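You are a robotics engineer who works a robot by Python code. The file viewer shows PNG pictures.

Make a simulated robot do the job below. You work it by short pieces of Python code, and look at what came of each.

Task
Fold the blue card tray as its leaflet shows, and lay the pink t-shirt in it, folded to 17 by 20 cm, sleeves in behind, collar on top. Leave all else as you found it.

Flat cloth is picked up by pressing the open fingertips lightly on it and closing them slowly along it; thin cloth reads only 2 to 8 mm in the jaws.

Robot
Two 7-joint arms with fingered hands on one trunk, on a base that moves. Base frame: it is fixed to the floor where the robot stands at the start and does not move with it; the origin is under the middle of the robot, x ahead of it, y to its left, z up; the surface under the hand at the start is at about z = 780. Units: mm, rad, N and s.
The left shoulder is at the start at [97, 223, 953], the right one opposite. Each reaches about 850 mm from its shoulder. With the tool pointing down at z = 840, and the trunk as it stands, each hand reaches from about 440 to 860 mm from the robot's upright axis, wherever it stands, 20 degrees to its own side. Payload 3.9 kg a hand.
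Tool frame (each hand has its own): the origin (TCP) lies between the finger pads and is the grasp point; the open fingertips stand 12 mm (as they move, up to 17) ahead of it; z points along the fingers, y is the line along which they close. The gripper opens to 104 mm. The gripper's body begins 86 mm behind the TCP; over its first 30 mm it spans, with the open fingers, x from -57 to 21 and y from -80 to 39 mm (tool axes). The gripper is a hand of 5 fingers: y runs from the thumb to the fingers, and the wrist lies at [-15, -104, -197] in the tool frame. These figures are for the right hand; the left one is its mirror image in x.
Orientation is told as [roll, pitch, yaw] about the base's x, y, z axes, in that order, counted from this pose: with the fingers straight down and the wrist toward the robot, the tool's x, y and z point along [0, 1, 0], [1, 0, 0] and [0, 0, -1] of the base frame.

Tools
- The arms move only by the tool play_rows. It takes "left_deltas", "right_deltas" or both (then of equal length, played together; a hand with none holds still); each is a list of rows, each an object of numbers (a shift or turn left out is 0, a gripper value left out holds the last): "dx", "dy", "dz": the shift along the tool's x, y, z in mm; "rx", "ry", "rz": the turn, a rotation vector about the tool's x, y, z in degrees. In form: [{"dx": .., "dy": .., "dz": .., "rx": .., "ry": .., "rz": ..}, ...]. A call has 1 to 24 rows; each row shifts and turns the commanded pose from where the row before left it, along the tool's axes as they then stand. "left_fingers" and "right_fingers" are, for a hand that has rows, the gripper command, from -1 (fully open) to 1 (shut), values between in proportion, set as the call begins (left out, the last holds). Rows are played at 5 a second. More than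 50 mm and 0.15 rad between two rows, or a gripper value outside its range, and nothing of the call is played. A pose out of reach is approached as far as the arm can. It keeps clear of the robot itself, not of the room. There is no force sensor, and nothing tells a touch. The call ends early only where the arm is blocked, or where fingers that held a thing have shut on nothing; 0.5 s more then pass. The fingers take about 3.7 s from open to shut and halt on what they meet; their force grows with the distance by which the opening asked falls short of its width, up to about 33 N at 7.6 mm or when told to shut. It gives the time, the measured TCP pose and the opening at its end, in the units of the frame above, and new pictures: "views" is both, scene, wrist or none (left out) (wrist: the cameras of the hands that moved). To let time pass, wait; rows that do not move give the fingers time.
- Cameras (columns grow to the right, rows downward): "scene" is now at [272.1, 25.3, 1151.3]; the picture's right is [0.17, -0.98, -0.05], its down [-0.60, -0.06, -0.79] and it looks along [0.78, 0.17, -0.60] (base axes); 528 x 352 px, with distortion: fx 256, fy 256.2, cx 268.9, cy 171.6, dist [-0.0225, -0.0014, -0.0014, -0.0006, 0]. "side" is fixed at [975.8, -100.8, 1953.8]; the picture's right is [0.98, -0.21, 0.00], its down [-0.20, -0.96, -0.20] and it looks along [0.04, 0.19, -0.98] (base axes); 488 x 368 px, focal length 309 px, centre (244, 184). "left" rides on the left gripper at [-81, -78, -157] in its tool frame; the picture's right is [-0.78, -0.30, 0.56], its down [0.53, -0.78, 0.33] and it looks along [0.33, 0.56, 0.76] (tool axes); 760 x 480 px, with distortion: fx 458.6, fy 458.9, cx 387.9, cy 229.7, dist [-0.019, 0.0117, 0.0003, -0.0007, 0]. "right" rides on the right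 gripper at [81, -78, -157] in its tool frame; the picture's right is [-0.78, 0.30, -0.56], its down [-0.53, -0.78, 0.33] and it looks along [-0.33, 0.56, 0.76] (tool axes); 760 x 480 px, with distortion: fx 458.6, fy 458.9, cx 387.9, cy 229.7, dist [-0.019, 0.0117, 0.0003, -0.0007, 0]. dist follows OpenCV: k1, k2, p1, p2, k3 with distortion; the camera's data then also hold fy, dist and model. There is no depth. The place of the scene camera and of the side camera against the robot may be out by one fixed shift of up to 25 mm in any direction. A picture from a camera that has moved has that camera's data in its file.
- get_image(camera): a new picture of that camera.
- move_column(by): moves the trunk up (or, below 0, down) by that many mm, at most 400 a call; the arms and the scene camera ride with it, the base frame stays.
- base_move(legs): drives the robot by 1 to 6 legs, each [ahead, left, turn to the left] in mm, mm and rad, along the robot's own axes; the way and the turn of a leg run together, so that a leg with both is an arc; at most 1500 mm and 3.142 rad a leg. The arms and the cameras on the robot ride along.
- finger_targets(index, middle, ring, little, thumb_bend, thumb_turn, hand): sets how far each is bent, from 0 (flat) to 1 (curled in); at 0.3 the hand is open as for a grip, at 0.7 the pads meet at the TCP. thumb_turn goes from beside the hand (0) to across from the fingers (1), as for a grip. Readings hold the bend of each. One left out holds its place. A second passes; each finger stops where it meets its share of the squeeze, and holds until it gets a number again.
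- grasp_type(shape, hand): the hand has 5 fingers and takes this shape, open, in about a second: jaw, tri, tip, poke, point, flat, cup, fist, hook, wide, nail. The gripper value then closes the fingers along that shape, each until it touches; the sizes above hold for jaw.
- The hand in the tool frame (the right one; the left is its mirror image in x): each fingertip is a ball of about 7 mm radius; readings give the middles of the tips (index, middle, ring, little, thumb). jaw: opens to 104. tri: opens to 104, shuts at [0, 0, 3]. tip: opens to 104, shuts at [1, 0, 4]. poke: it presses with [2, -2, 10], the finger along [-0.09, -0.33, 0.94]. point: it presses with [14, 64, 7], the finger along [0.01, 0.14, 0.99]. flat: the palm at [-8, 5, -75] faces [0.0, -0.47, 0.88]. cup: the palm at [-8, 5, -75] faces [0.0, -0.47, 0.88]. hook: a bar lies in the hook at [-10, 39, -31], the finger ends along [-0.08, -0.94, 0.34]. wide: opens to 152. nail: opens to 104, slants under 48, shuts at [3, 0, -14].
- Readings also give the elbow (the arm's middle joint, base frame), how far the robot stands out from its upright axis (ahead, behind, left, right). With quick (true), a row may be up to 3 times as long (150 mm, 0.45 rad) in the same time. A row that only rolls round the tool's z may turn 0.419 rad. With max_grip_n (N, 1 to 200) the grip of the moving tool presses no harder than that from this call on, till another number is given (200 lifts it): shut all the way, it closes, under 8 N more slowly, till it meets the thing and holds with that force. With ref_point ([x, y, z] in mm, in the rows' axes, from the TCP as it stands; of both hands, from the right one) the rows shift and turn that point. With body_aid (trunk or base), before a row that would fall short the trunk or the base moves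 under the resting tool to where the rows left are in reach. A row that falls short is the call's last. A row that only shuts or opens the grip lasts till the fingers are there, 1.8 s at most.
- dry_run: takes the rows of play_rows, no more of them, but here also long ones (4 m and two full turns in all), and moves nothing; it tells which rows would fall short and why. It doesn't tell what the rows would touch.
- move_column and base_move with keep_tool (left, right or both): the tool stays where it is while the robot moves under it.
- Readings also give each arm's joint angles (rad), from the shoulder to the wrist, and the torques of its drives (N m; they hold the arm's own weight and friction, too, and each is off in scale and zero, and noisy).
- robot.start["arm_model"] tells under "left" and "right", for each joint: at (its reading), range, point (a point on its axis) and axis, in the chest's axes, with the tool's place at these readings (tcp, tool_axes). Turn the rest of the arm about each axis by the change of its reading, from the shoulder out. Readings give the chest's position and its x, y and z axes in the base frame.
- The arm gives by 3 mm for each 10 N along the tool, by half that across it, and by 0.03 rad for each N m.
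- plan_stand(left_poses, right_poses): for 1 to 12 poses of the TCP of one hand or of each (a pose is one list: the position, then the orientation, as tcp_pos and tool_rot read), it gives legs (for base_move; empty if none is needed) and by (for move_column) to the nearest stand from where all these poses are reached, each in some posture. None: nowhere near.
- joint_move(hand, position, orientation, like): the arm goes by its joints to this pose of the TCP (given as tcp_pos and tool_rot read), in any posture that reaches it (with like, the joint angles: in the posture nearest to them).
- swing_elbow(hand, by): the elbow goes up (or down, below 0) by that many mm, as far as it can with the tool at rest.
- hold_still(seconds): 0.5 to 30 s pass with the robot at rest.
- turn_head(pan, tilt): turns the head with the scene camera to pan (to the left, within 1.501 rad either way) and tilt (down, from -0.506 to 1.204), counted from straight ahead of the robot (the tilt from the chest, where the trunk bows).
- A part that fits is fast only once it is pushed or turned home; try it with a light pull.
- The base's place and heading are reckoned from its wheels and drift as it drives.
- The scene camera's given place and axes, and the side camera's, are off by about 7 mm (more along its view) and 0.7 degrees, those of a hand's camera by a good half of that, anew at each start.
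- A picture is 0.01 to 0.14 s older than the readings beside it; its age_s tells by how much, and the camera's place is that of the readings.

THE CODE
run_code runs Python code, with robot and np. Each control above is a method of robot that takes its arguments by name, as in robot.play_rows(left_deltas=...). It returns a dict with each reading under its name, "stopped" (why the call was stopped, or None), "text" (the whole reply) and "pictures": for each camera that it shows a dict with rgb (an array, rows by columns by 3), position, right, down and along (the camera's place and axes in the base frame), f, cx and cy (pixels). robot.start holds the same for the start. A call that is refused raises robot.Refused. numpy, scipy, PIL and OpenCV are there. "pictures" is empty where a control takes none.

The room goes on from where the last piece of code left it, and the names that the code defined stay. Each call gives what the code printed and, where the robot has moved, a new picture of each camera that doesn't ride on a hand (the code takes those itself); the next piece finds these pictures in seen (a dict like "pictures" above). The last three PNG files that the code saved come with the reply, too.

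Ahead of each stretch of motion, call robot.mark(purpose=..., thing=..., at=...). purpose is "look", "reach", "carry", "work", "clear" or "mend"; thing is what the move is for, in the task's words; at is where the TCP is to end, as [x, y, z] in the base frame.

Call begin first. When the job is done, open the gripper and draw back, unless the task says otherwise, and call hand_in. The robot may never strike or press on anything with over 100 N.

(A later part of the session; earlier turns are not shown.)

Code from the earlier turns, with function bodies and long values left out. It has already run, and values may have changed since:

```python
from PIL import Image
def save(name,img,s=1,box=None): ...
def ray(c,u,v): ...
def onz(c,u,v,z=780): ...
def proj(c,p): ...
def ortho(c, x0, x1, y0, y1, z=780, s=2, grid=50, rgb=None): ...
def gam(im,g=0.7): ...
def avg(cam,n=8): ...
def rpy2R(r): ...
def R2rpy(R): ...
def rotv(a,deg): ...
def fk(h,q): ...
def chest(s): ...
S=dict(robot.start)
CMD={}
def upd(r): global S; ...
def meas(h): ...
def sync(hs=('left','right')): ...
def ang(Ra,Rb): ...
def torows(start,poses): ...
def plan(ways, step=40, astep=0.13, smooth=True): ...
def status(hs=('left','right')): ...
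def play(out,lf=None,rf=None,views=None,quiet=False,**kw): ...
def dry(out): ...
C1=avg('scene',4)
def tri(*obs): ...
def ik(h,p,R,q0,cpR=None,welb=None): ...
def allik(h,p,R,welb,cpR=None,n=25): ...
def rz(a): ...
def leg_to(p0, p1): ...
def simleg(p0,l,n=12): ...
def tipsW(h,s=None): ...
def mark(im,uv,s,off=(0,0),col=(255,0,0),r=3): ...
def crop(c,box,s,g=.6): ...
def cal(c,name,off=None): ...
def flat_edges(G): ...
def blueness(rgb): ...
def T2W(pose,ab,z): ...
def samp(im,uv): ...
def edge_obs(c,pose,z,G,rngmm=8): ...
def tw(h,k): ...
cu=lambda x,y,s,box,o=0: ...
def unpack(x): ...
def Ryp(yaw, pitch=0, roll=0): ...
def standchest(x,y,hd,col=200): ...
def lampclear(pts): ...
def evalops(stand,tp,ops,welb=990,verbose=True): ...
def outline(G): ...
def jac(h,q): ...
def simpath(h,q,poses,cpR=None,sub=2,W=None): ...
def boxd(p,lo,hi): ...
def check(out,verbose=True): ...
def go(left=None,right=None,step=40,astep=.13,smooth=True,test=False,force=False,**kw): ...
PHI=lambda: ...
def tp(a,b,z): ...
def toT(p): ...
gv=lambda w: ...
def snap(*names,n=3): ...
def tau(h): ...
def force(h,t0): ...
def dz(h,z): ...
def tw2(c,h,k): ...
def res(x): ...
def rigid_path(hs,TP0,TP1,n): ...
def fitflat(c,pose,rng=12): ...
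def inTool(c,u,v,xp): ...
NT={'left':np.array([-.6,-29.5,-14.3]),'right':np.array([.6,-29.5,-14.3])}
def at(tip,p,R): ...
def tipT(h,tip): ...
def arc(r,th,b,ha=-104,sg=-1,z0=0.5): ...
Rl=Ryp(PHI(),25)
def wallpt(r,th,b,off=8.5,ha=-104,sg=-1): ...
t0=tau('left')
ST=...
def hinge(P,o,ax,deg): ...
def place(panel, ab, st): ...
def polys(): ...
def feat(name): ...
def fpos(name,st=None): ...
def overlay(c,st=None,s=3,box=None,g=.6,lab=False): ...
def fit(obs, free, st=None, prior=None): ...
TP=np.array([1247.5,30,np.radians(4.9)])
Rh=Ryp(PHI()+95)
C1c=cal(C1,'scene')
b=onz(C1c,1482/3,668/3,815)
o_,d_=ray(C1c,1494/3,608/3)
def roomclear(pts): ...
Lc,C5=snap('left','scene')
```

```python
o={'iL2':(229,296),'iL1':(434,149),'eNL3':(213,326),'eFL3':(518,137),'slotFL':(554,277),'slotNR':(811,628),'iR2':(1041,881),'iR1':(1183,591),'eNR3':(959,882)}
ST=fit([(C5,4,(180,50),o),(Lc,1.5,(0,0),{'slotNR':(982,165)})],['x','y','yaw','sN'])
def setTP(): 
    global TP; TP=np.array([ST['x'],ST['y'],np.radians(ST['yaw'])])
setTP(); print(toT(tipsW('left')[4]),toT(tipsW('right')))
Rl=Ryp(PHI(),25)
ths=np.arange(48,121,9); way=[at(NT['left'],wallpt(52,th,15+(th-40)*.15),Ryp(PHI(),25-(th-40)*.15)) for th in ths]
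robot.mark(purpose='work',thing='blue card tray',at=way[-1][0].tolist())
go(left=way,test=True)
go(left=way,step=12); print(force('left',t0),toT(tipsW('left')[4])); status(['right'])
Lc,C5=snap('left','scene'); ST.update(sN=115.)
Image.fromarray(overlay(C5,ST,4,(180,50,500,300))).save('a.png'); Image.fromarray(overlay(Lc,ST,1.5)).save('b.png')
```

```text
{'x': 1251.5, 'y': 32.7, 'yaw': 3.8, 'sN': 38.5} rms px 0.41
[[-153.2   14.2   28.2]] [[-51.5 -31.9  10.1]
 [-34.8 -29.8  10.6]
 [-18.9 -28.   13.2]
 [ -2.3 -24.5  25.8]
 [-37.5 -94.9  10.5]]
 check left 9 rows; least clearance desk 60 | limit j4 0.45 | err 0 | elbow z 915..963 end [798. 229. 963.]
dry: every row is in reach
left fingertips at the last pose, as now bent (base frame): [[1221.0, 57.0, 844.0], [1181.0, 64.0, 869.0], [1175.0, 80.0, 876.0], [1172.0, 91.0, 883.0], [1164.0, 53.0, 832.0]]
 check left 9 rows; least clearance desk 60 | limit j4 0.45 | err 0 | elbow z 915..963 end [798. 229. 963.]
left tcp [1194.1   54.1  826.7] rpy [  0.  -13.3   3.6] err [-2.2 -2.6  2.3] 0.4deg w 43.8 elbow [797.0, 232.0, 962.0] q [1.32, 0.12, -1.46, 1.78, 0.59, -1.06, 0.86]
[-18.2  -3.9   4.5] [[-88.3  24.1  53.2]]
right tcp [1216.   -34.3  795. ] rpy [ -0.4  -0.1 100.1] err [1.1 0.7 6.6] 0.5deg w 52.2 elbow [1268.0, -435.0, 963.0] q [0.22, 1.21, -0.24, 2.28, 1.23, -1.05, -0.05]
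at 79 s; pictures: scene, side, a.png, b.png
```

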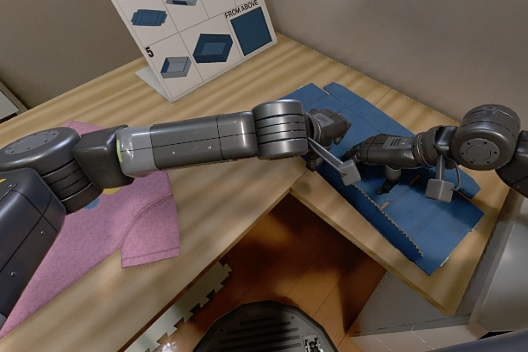

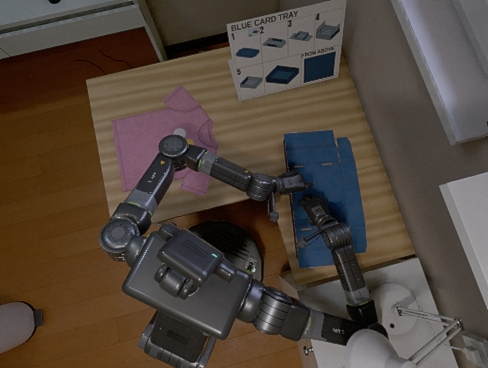

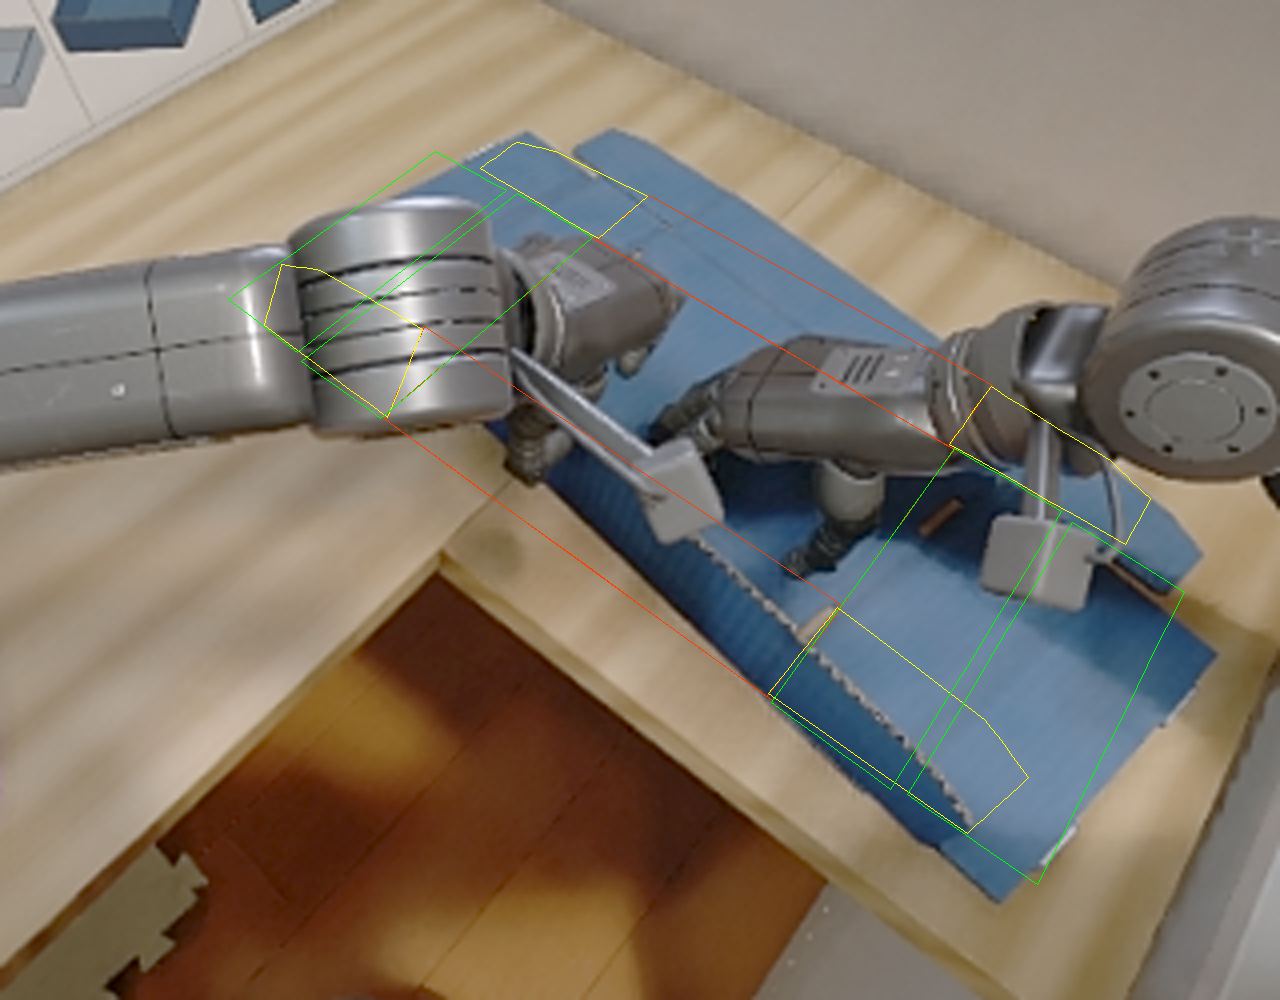

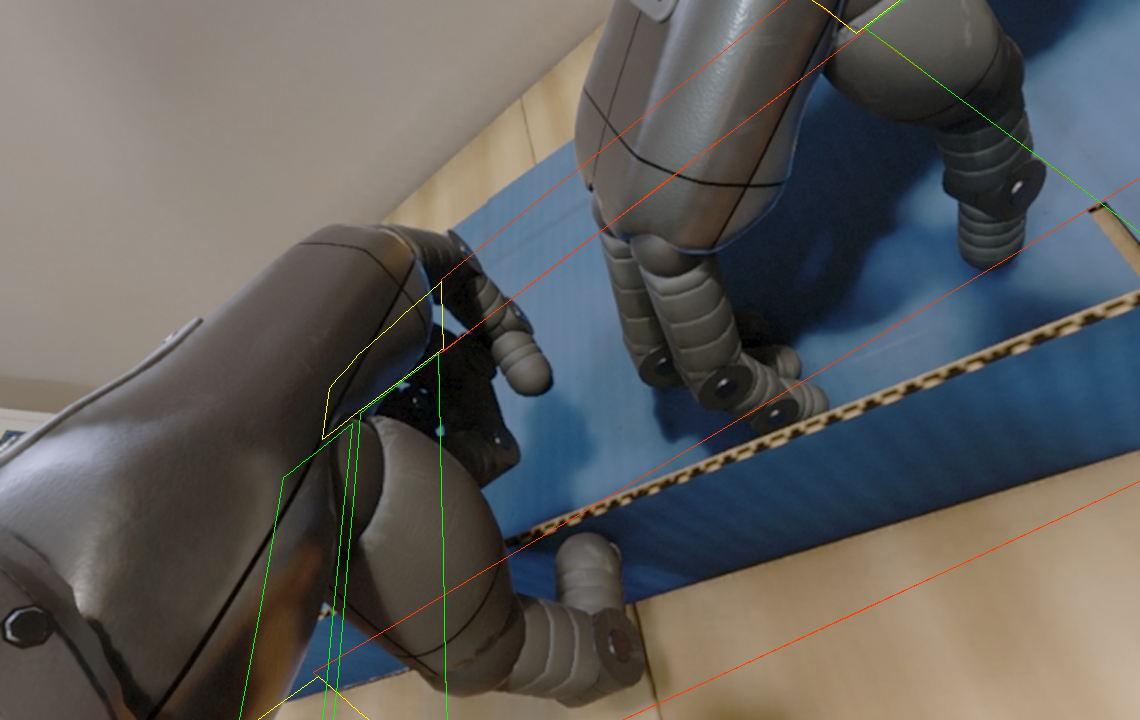

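```python
o={'iL1':(528,131),'eFL3':(612,129),'eFL4':(573,152),'slotFR':(941,517),'slotNR':(815,626),'iR2':(1000,903),'iR1':(1216,655),'eFR3':(1203,553),'eNR3':(968,818),'eNR4':(938,848)}
ST=fit([(C5,4,(180,50),o)],['x','y','yaw','sN']); setTP()
print(toT(tipsW('left')[4]),toT(tipsW('right')))
Rc=snap('right')
Image.fromarray(overlay(C5,ST,4,(180,50,500,300))).save('a.png'); Image.fromarray(np.vstack([overlay(Lc,ST,1.5),overlay(Rc,ST,1.5)])).save('b.png')
```

```text
{'x': 1275.2, 'y': 22.3, 'yaw': -6.2, 'sN': 85.2} rms px 0.67
[[-115.9   16.1   53.2]] [[-67.8 -33.4   9.5]
 [-51.7 -28.4  10.1]
 [-36.4 -23.8  12.9]
 [-20.9 -17.4  25.6]
 [-41.8 -95.9  10.4]]
at 79 s; pictures: a.png, b.png
```

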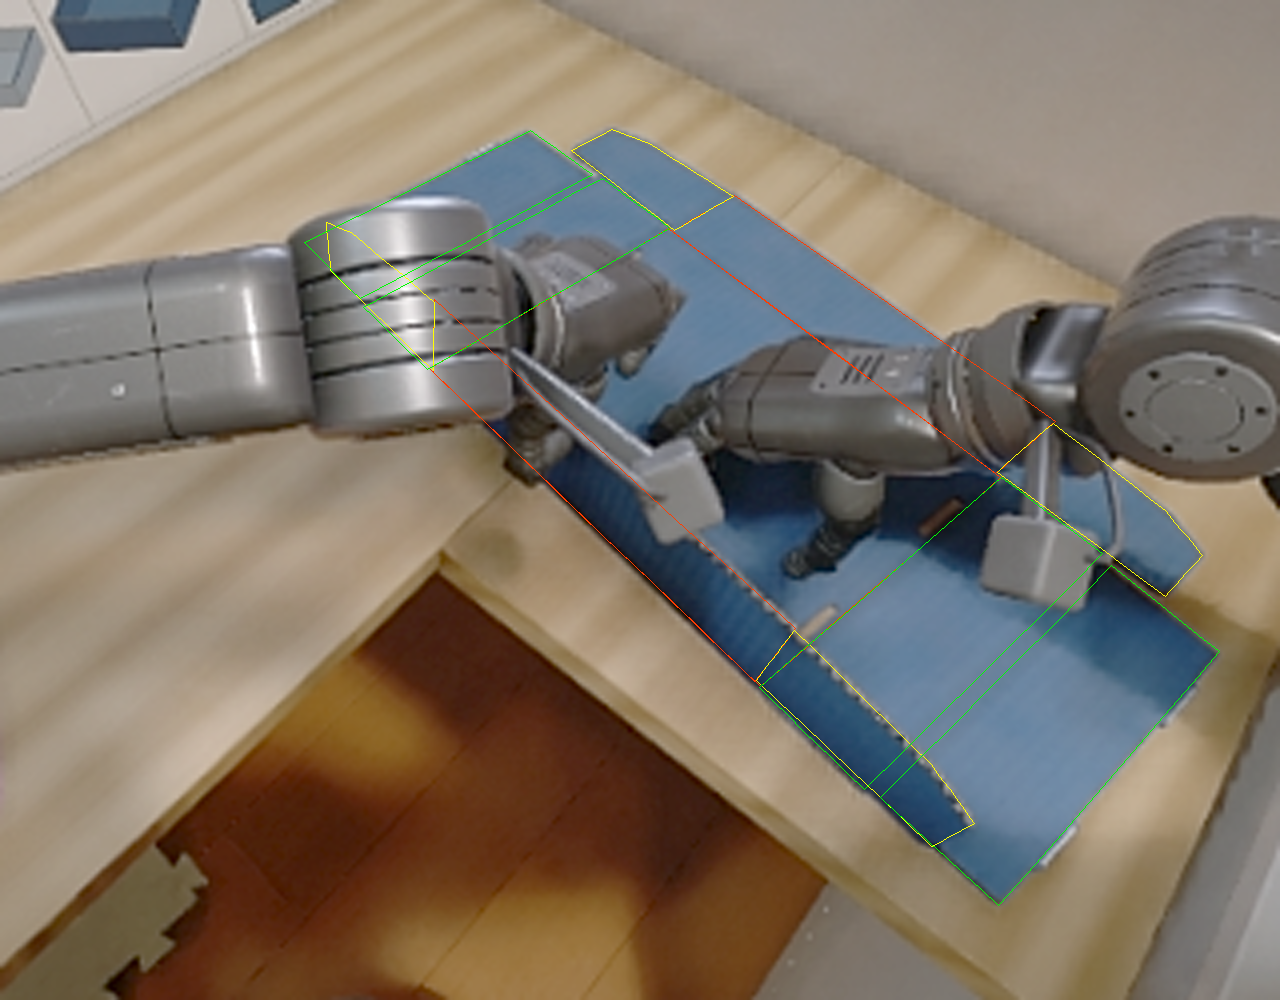

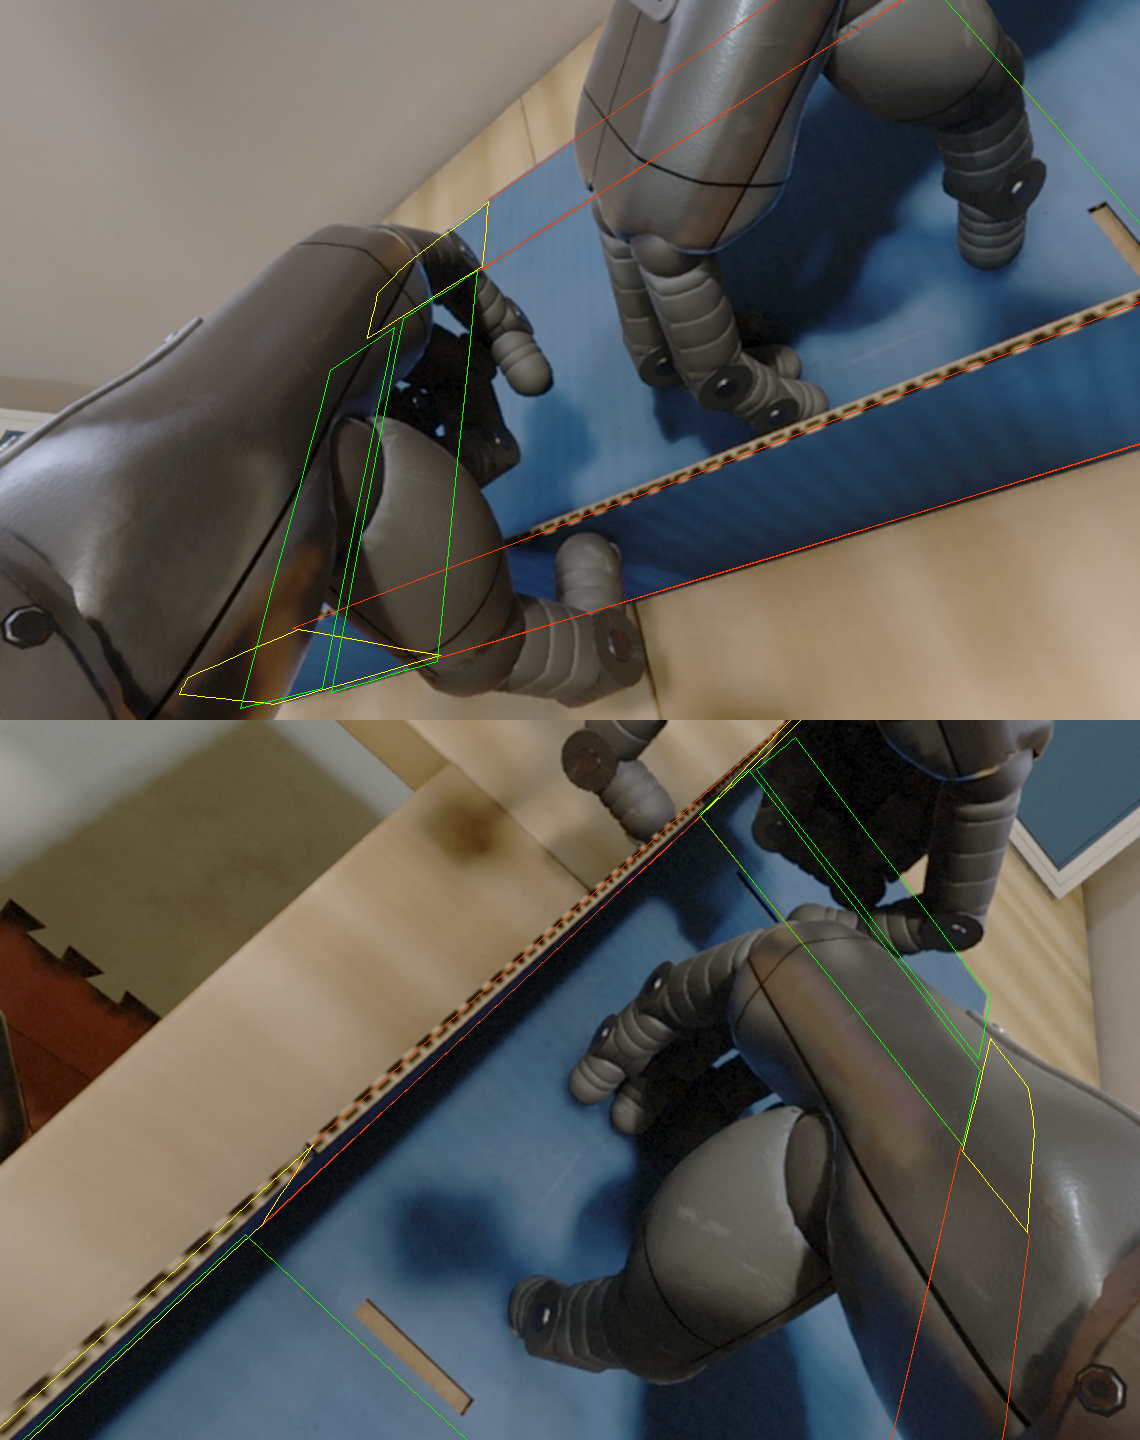

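```python
way=[at(NT['left'],wallpt(53,th,17),Ryp(PHI()+8,18)) for th in (76,64,52,40)]
robot.mark(purpose='mend',thing='blue card tray',at=way[-1][0].tolist())
go(left=way,step=14); print(force('left',t0),toT(tipsW('left')[4])); status(['right'])
Lc,Rc,C5=snap('left','right','scene'); ST.update(sN=50.)
Image.fromarray(overlay(C5,ST,4,(180,50,500,300))).save('a.png'); Image.fromarray(np.vstack([overlay(Lc,ST,1.5),overlay(Rc,ST,1.5)])).save('b.png')
```

```text
check left 4 rows; least clearance desk 83 | limit j2 0.58 | err 0 | elbow z 937..952 end [751. 239. 937.]
left tcp [1159.7   57.2  805. ] rpy [  0.  -18.1   1.9] err [-0.6  0.1 -0.5] 0.1deg w 43.8 elbow [752.0, 243.0, 937.0] q [1.23, 0.25, -1.5, 1.93, 0.42, -0.98, 0.9]
[-7.4 -2.2  1.8] [[-151.2   16.4   28.8]]
right tcp [1214.3  -34.7  794.9] rpy [-0.1 -0.3 99.8] err [-0.6  0.3  6.5] 0.3deg w 51.0 elbow [1267.0, -436.0, 963.0] q [0.21, 1.21, -0.24, 2.28, 1.22, -1.04, -0.04]
at 81 s; pictures: scene, side, a.png, b.png
```

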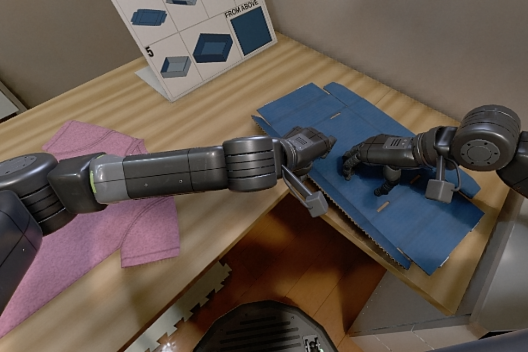

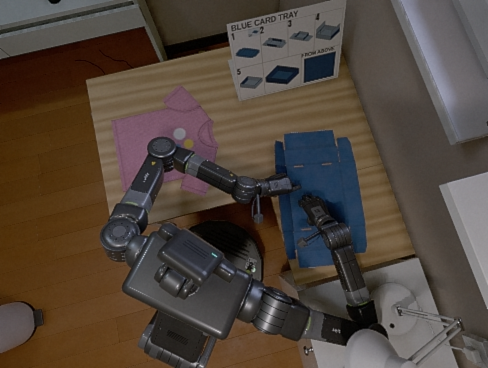

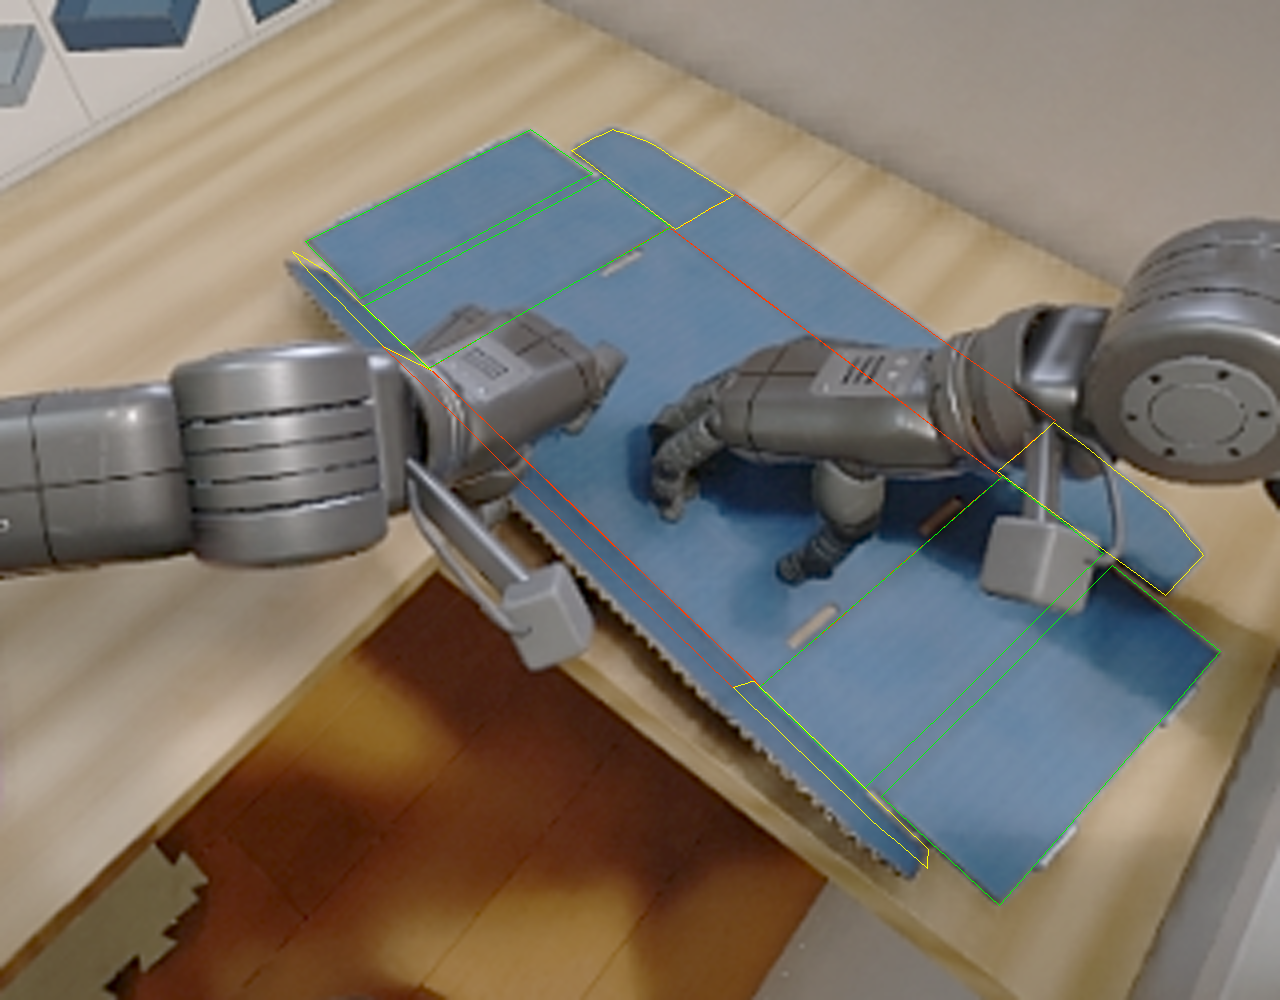

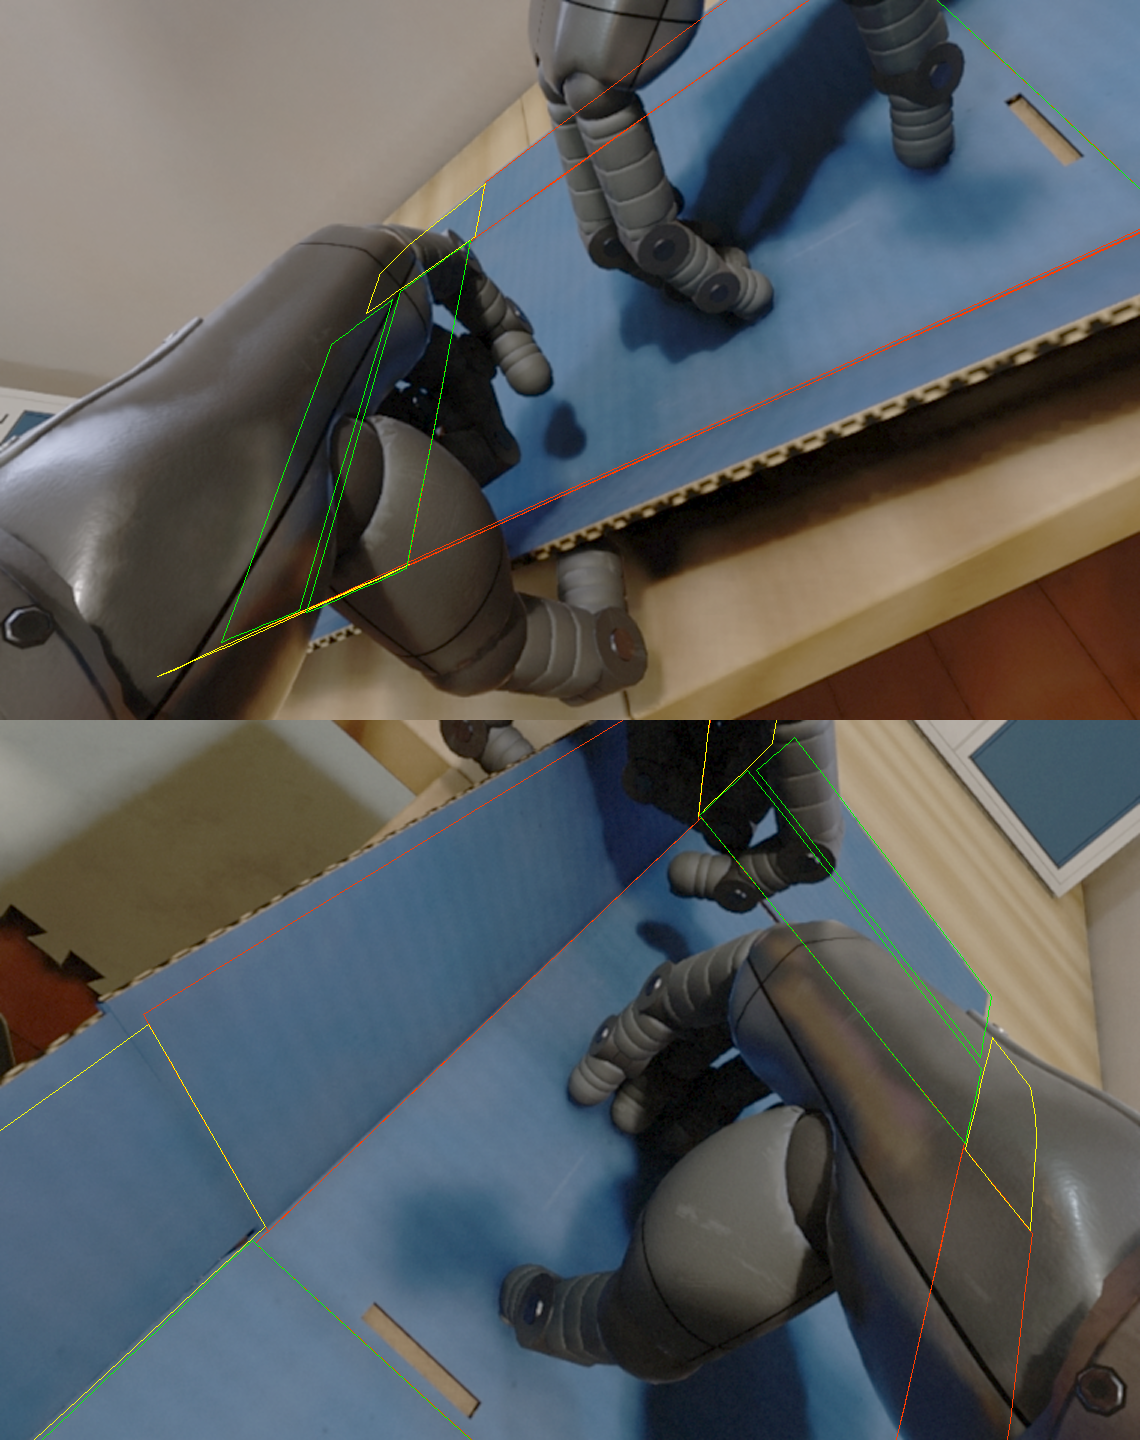

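```python
way=[at(NT['left'],wallpt(54,th,17),Ryp(PHI()+8,18)) for th in (32,23)]
go(left=way,step=14); print(force('left',t0),toT(tipsW('left')[4]))
Lc,Rc,C5=snap('left','right','scene'); ST.update(sN=35.)
Image.fromarray(np.vstack([overlay(Lc,ST,1.5),overlay(Rc,ST,1.5)])).save('b.png')
```

```text
check left 2 rows; least clearance desk 75 | limit j4 0.58 | err 0 | elbow z 931..935 end [743. 239. 931.]
left tcp [1152.6   57.   791.3] rpy [  0.1 -18.2   1.9] err [-0.8 -0.8  0.1] 0.3deg w 43.8 elbow [744.0, 241.0, 928.0] q [1.2, 0.27, -1.51, 1.93, 0.39, -0.96, 0.9]
[-3.4 -1.8  0.5] [[-158.2   15.4   15. ]]
at 82 s; pictures: scene, side, b.png
```

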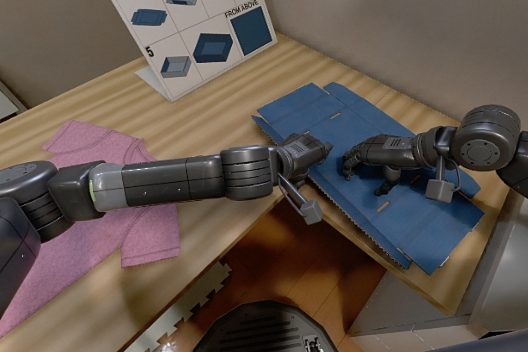

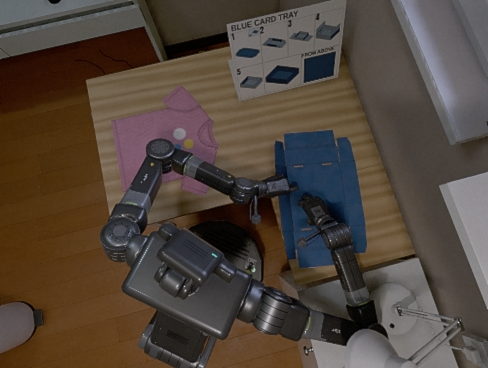

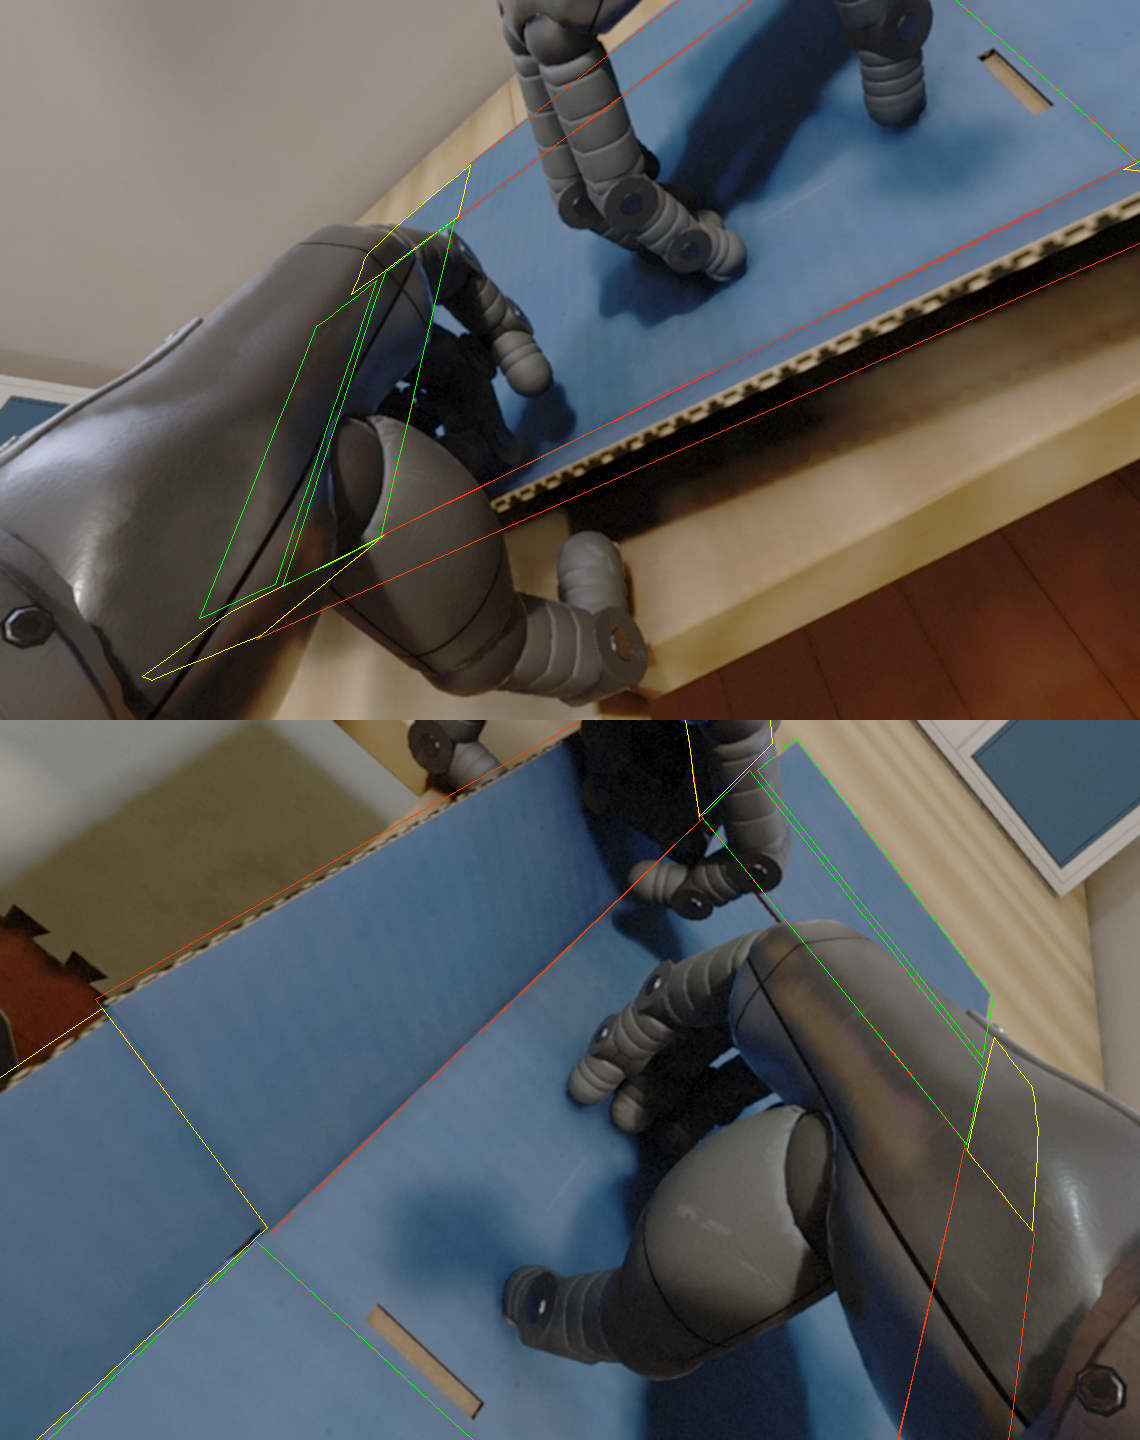

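```python
ST.update(sN=39.); Rh=Ryp(PHI()+86)
robot.mark(purpose='reach',thing='blue card tray',at=tp(55,5,-8).tolist())
go(right=[(CMD['right'][0]+[3,2,24],None),(tp(55,5,26),Rh)],step=[20,25],rf=-1)
upd(robot.grasp_type(shape='wide',hand='right')); print(S['right_fingertips'],S['right_bend']); print(toT(tipsW('right')))
Lc=snap('left'); save('a.png',gam(Lc['rgb'],.55),1.5)
```

```text
check right 8 rows; least clearance drawer 33 | limit j4 0.24 | err 0 | elbow z 925..962 end [1279. -373.  925.]
right tcp [1329.9   21.6  807. ] rpy [ 0.   0.2 79.8] err [-0.5  0.3 -0.4] 0.2deg w 98.5 elbow [1279.0, -373.0, 930.0] q [0.55, 1.03, -0.34, 1.95, 1.09, -1.21, 0.09]
[[5.3, 82.0, -13.8], [-11.1, 83.1, -13.3], [-28.0, 80.2, -14.6], [-45.3, 74.1, -32.9], [0.1, -83.5, -13.8]] [0.14, 0.16, 0.16, 0.05, 0.0, 1.0]
[[ 54.4  87.7  38.9]
 [ 70.9  87.7  38.5]
 [ 87.5  83.6  39.8]
 [104.3  76.4  58.1]
 [ 48.4 -77.8  39.3]]
at 85 s; pictures: scene, side, a.png
```

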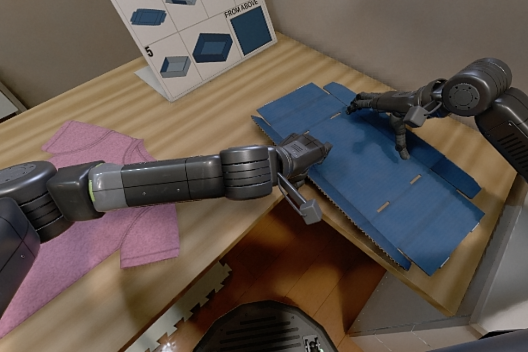

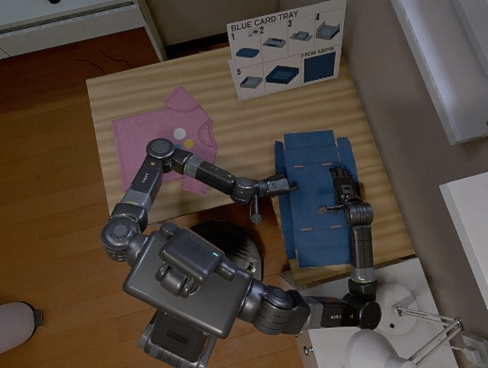

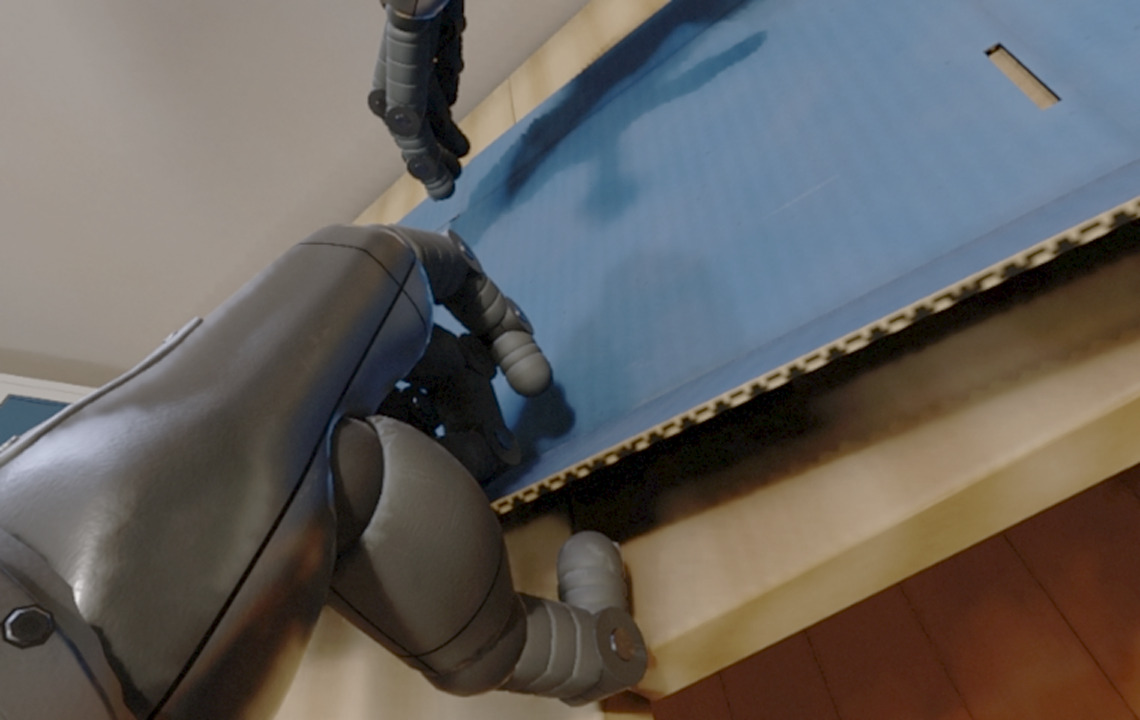

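```python
r=upd(robot.swing_elbow(hand='right',by=45)); sync(['right'])
robot.mark(purpose='work',thing='blue card tray',at=tp(48,5,-14).tolist())
go(right=[(tp(48,5,0),Rh),(tp(48,5,-14),Rh)],left=[at(NT['left'],wallpt(55,30,15),Ryp(PHI()+5,20)),at(NT['left'],wallpt(55,38,13),Ryp(PHI()+5,22))],step=[15,5]); print(S['right_fingertips'])
ths=np.arange(47,111,9); way=[at(NT['left'],wallpt(55,th,12),Ryp(PHI()+5,22)) for th in ths]
go(left=way,step=12); print(force('left',t0),toT(tipsW('left')[4])); status(['right'])
Lc,C5=snap('left','scene'); ST.update(sN=106.)
Image.fromarray(overlay(C5,ST,4,(180,50,500,300))).save('a.png'); Image.fromarray(overlay(Lc,ST,1.5)).save('b.png')
```

```text
check left 5 rows; least clearance desk 76 | limit j4 0.56 | err 0 | elbow z 931..933 end [739. 242. 931.]
 check right 5 rows; least clearance drawer 57 | limit j4 0.57 | err 0 | elbow z 951..959 end [1290. -385.  951.]
left tcp [1157.3   51.6  806. ] rpy [  0.  -21.9  -1.3] err [-0.4 -0.  -1.4] 0.2deg w 43.8 elbow [738.0, 244.0, 928.0] q [1.2, 0.29, -1.5, 1.95, 0.37, -0.89, 0.87]
right tcp [1324.2   22.9  774.4] rpy [ 0.1 -0.9 79.8] err [0.7 0.8 7. ] 0.9deg w 152.0 elbow [1288.0, -386.0, 956.0] q [0.6, 1.13, -0.58, 1.93, 1.09, -0.99, 0.16]
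[[5.8, 82.2, -14.2], [-11.7, 83.9, -14.8], [-27.8, 84.4, -16.8], [-45.1, 76.2, -35.0], [0.2, -84.5, -16.1]]
 check left 8 rows; least clearance desk 80 | limit j2 0.53 | err 0 | elbow z 934..953 end [793. 227. 953.]
left tcp [1215.2   44.2  834.8] rpy [  0.  -21.9  -1.3] err [-1.4 -0.   0. ] 0.2deg w 43.8 elbow [792.0, 230.0, 952.0] q [1.29, 0.12, -1.47, 1.77, 0.48, -0.89, 0.84]
[-13.3  -1.6   0.3] [[-94.7  11.1  55.7]]
right tcp [1325.5   23.3  775.1] rpy [ 0.  -0.9 79.8] err [2.  1.2 7.7] 0.9deg w 152.0 elbow [1288.0, -385.0, 957.0] q [0.6, 1.13, -0.58, 1.93, 1.09, -0.99, 0.16]
at 89 s; pictures: scene, side, a.png, b.png
```

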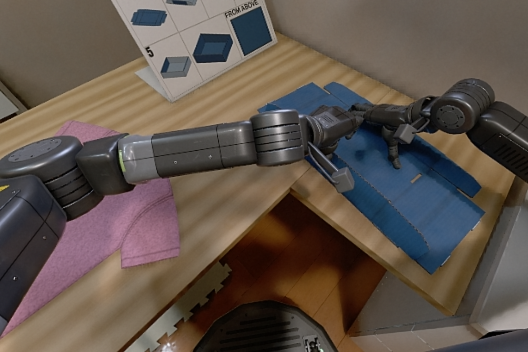

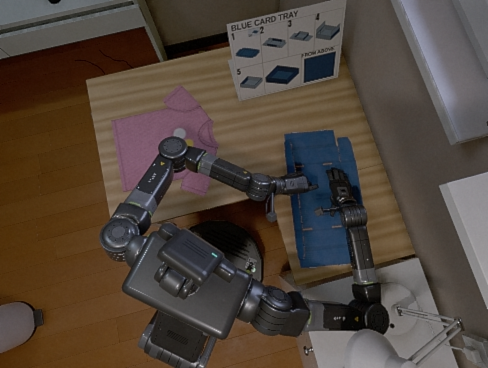

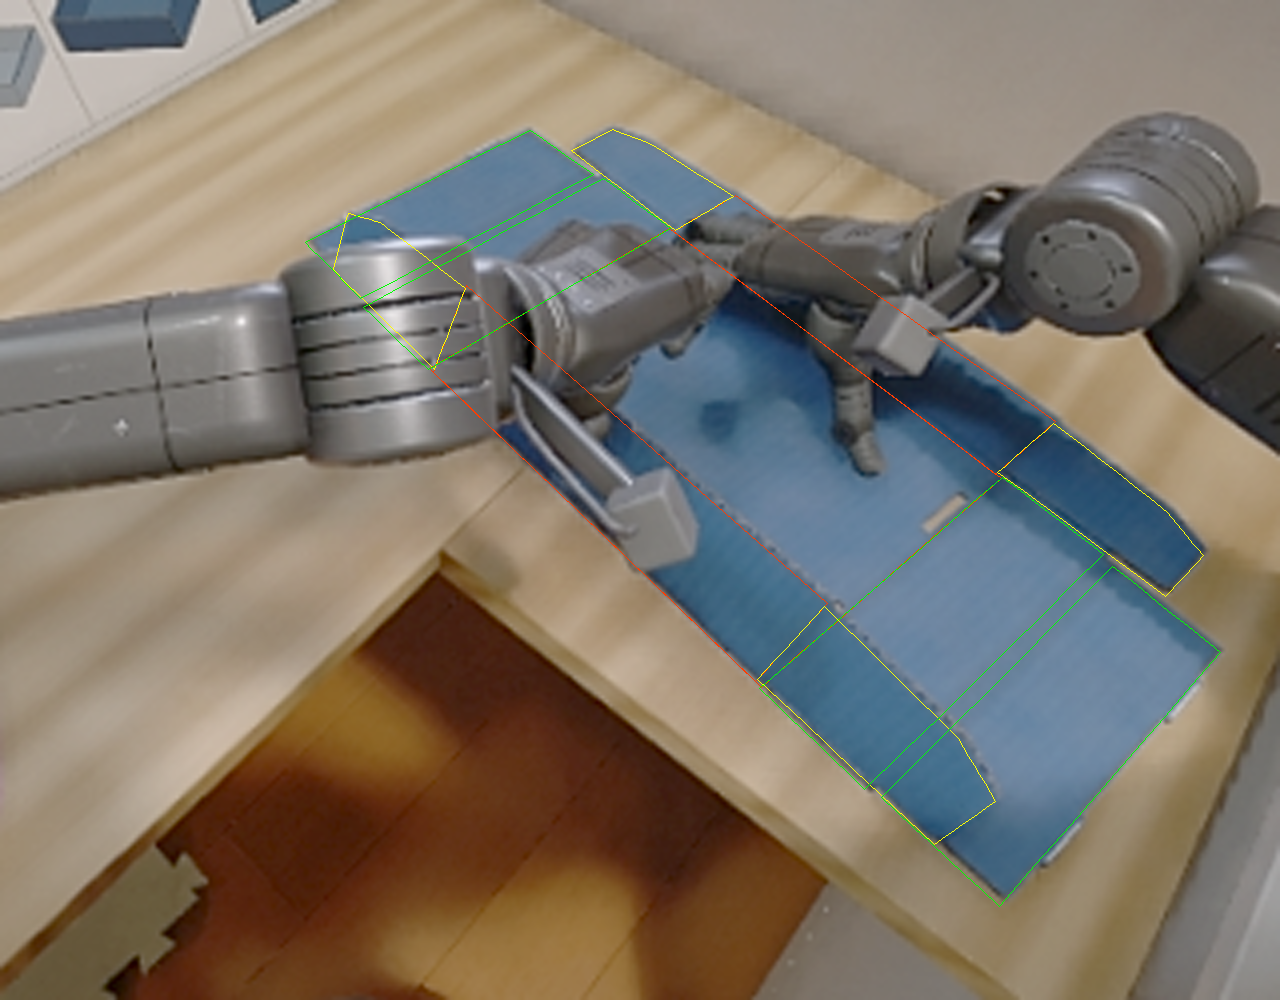

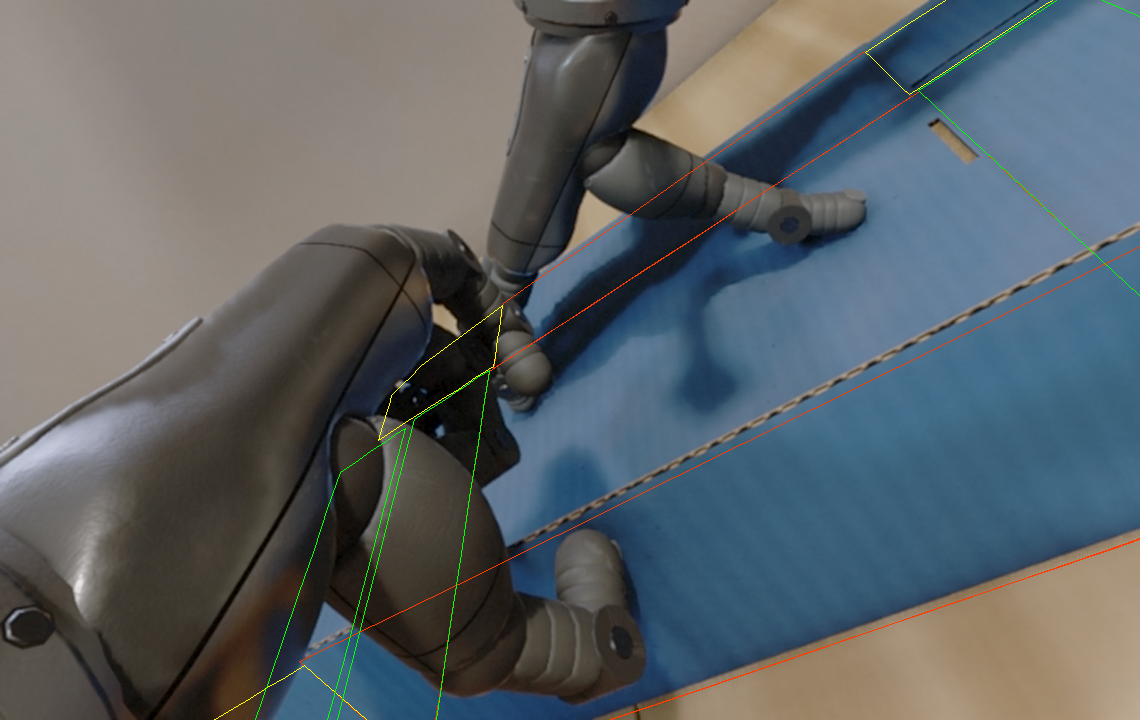

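```python
TP[0]+=1.5; ST['x']+=1.5
way=[at(NT['left'],wallpt(54,th,12),Ryp(PHI()+5,22)) for th in (118,126,134,142)]
go(left=way,step=12); print(force('left',t0),toT(tipsW('left')[4]))
La=snap('left',n=1); sa=dict(ST,sN=142.)
way=[at(NT['left'],wallpt(54,th,12),Ryp(PHI()+5,22)) for th in (128,112,96,82,74)]
go(left=way,step=16); print(force('left',t0),toT(tipsW('left')[4]))
Lc,C5=snap('left','scene'); ST.update(sN=90.)
Image.fromarray(overlay(C5,ST,4,(180,50,500,300))).save('a.png'); Image.fromarray(np.vstack([overlay(La,sa,1.5),overlay(Lc,ST,1.5)])).save('b.png')
```

```text
check left 4 rows; least clearance desk 94 | limit j2 0.45 | err 0 | elbow z 949..952 end [812. 212. 949.]
left tcp [1242.3   41.1  823.6] rpy [  0.  -21.9  -1.4] err [-2.1 -0.3  3.5] 0.2deg w 43.8 elbow [812.0, 215.0, 948.0] q [1.28, 0.05, -1.48, 1.64, 0.48, -0.84, 0.81]
[-21.   -1.1   5.9] [[-68.2  11.7  45.9]]
 check left 5 rows; least clearance desk 90 | limit j2 0.48 | err 0 | elbow z 944..951 end [765. 237. 944.]
left tcp [1184.1   48.   829.5] rpy [  0.  -21.9  -1.3] err [-0.3  0.1 -0.3] 0.2deg w 44.0 elbow [766.0, 241.0, 945.0] q [1.26, 0.21, -1.48, 1.89, 0.44, -0.91, 0.87]
[-9.7 -2.   1.5] [[-128.1   11.2   50.8]]
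at 92 s; pictures: scene, side, a.png, b.png
```

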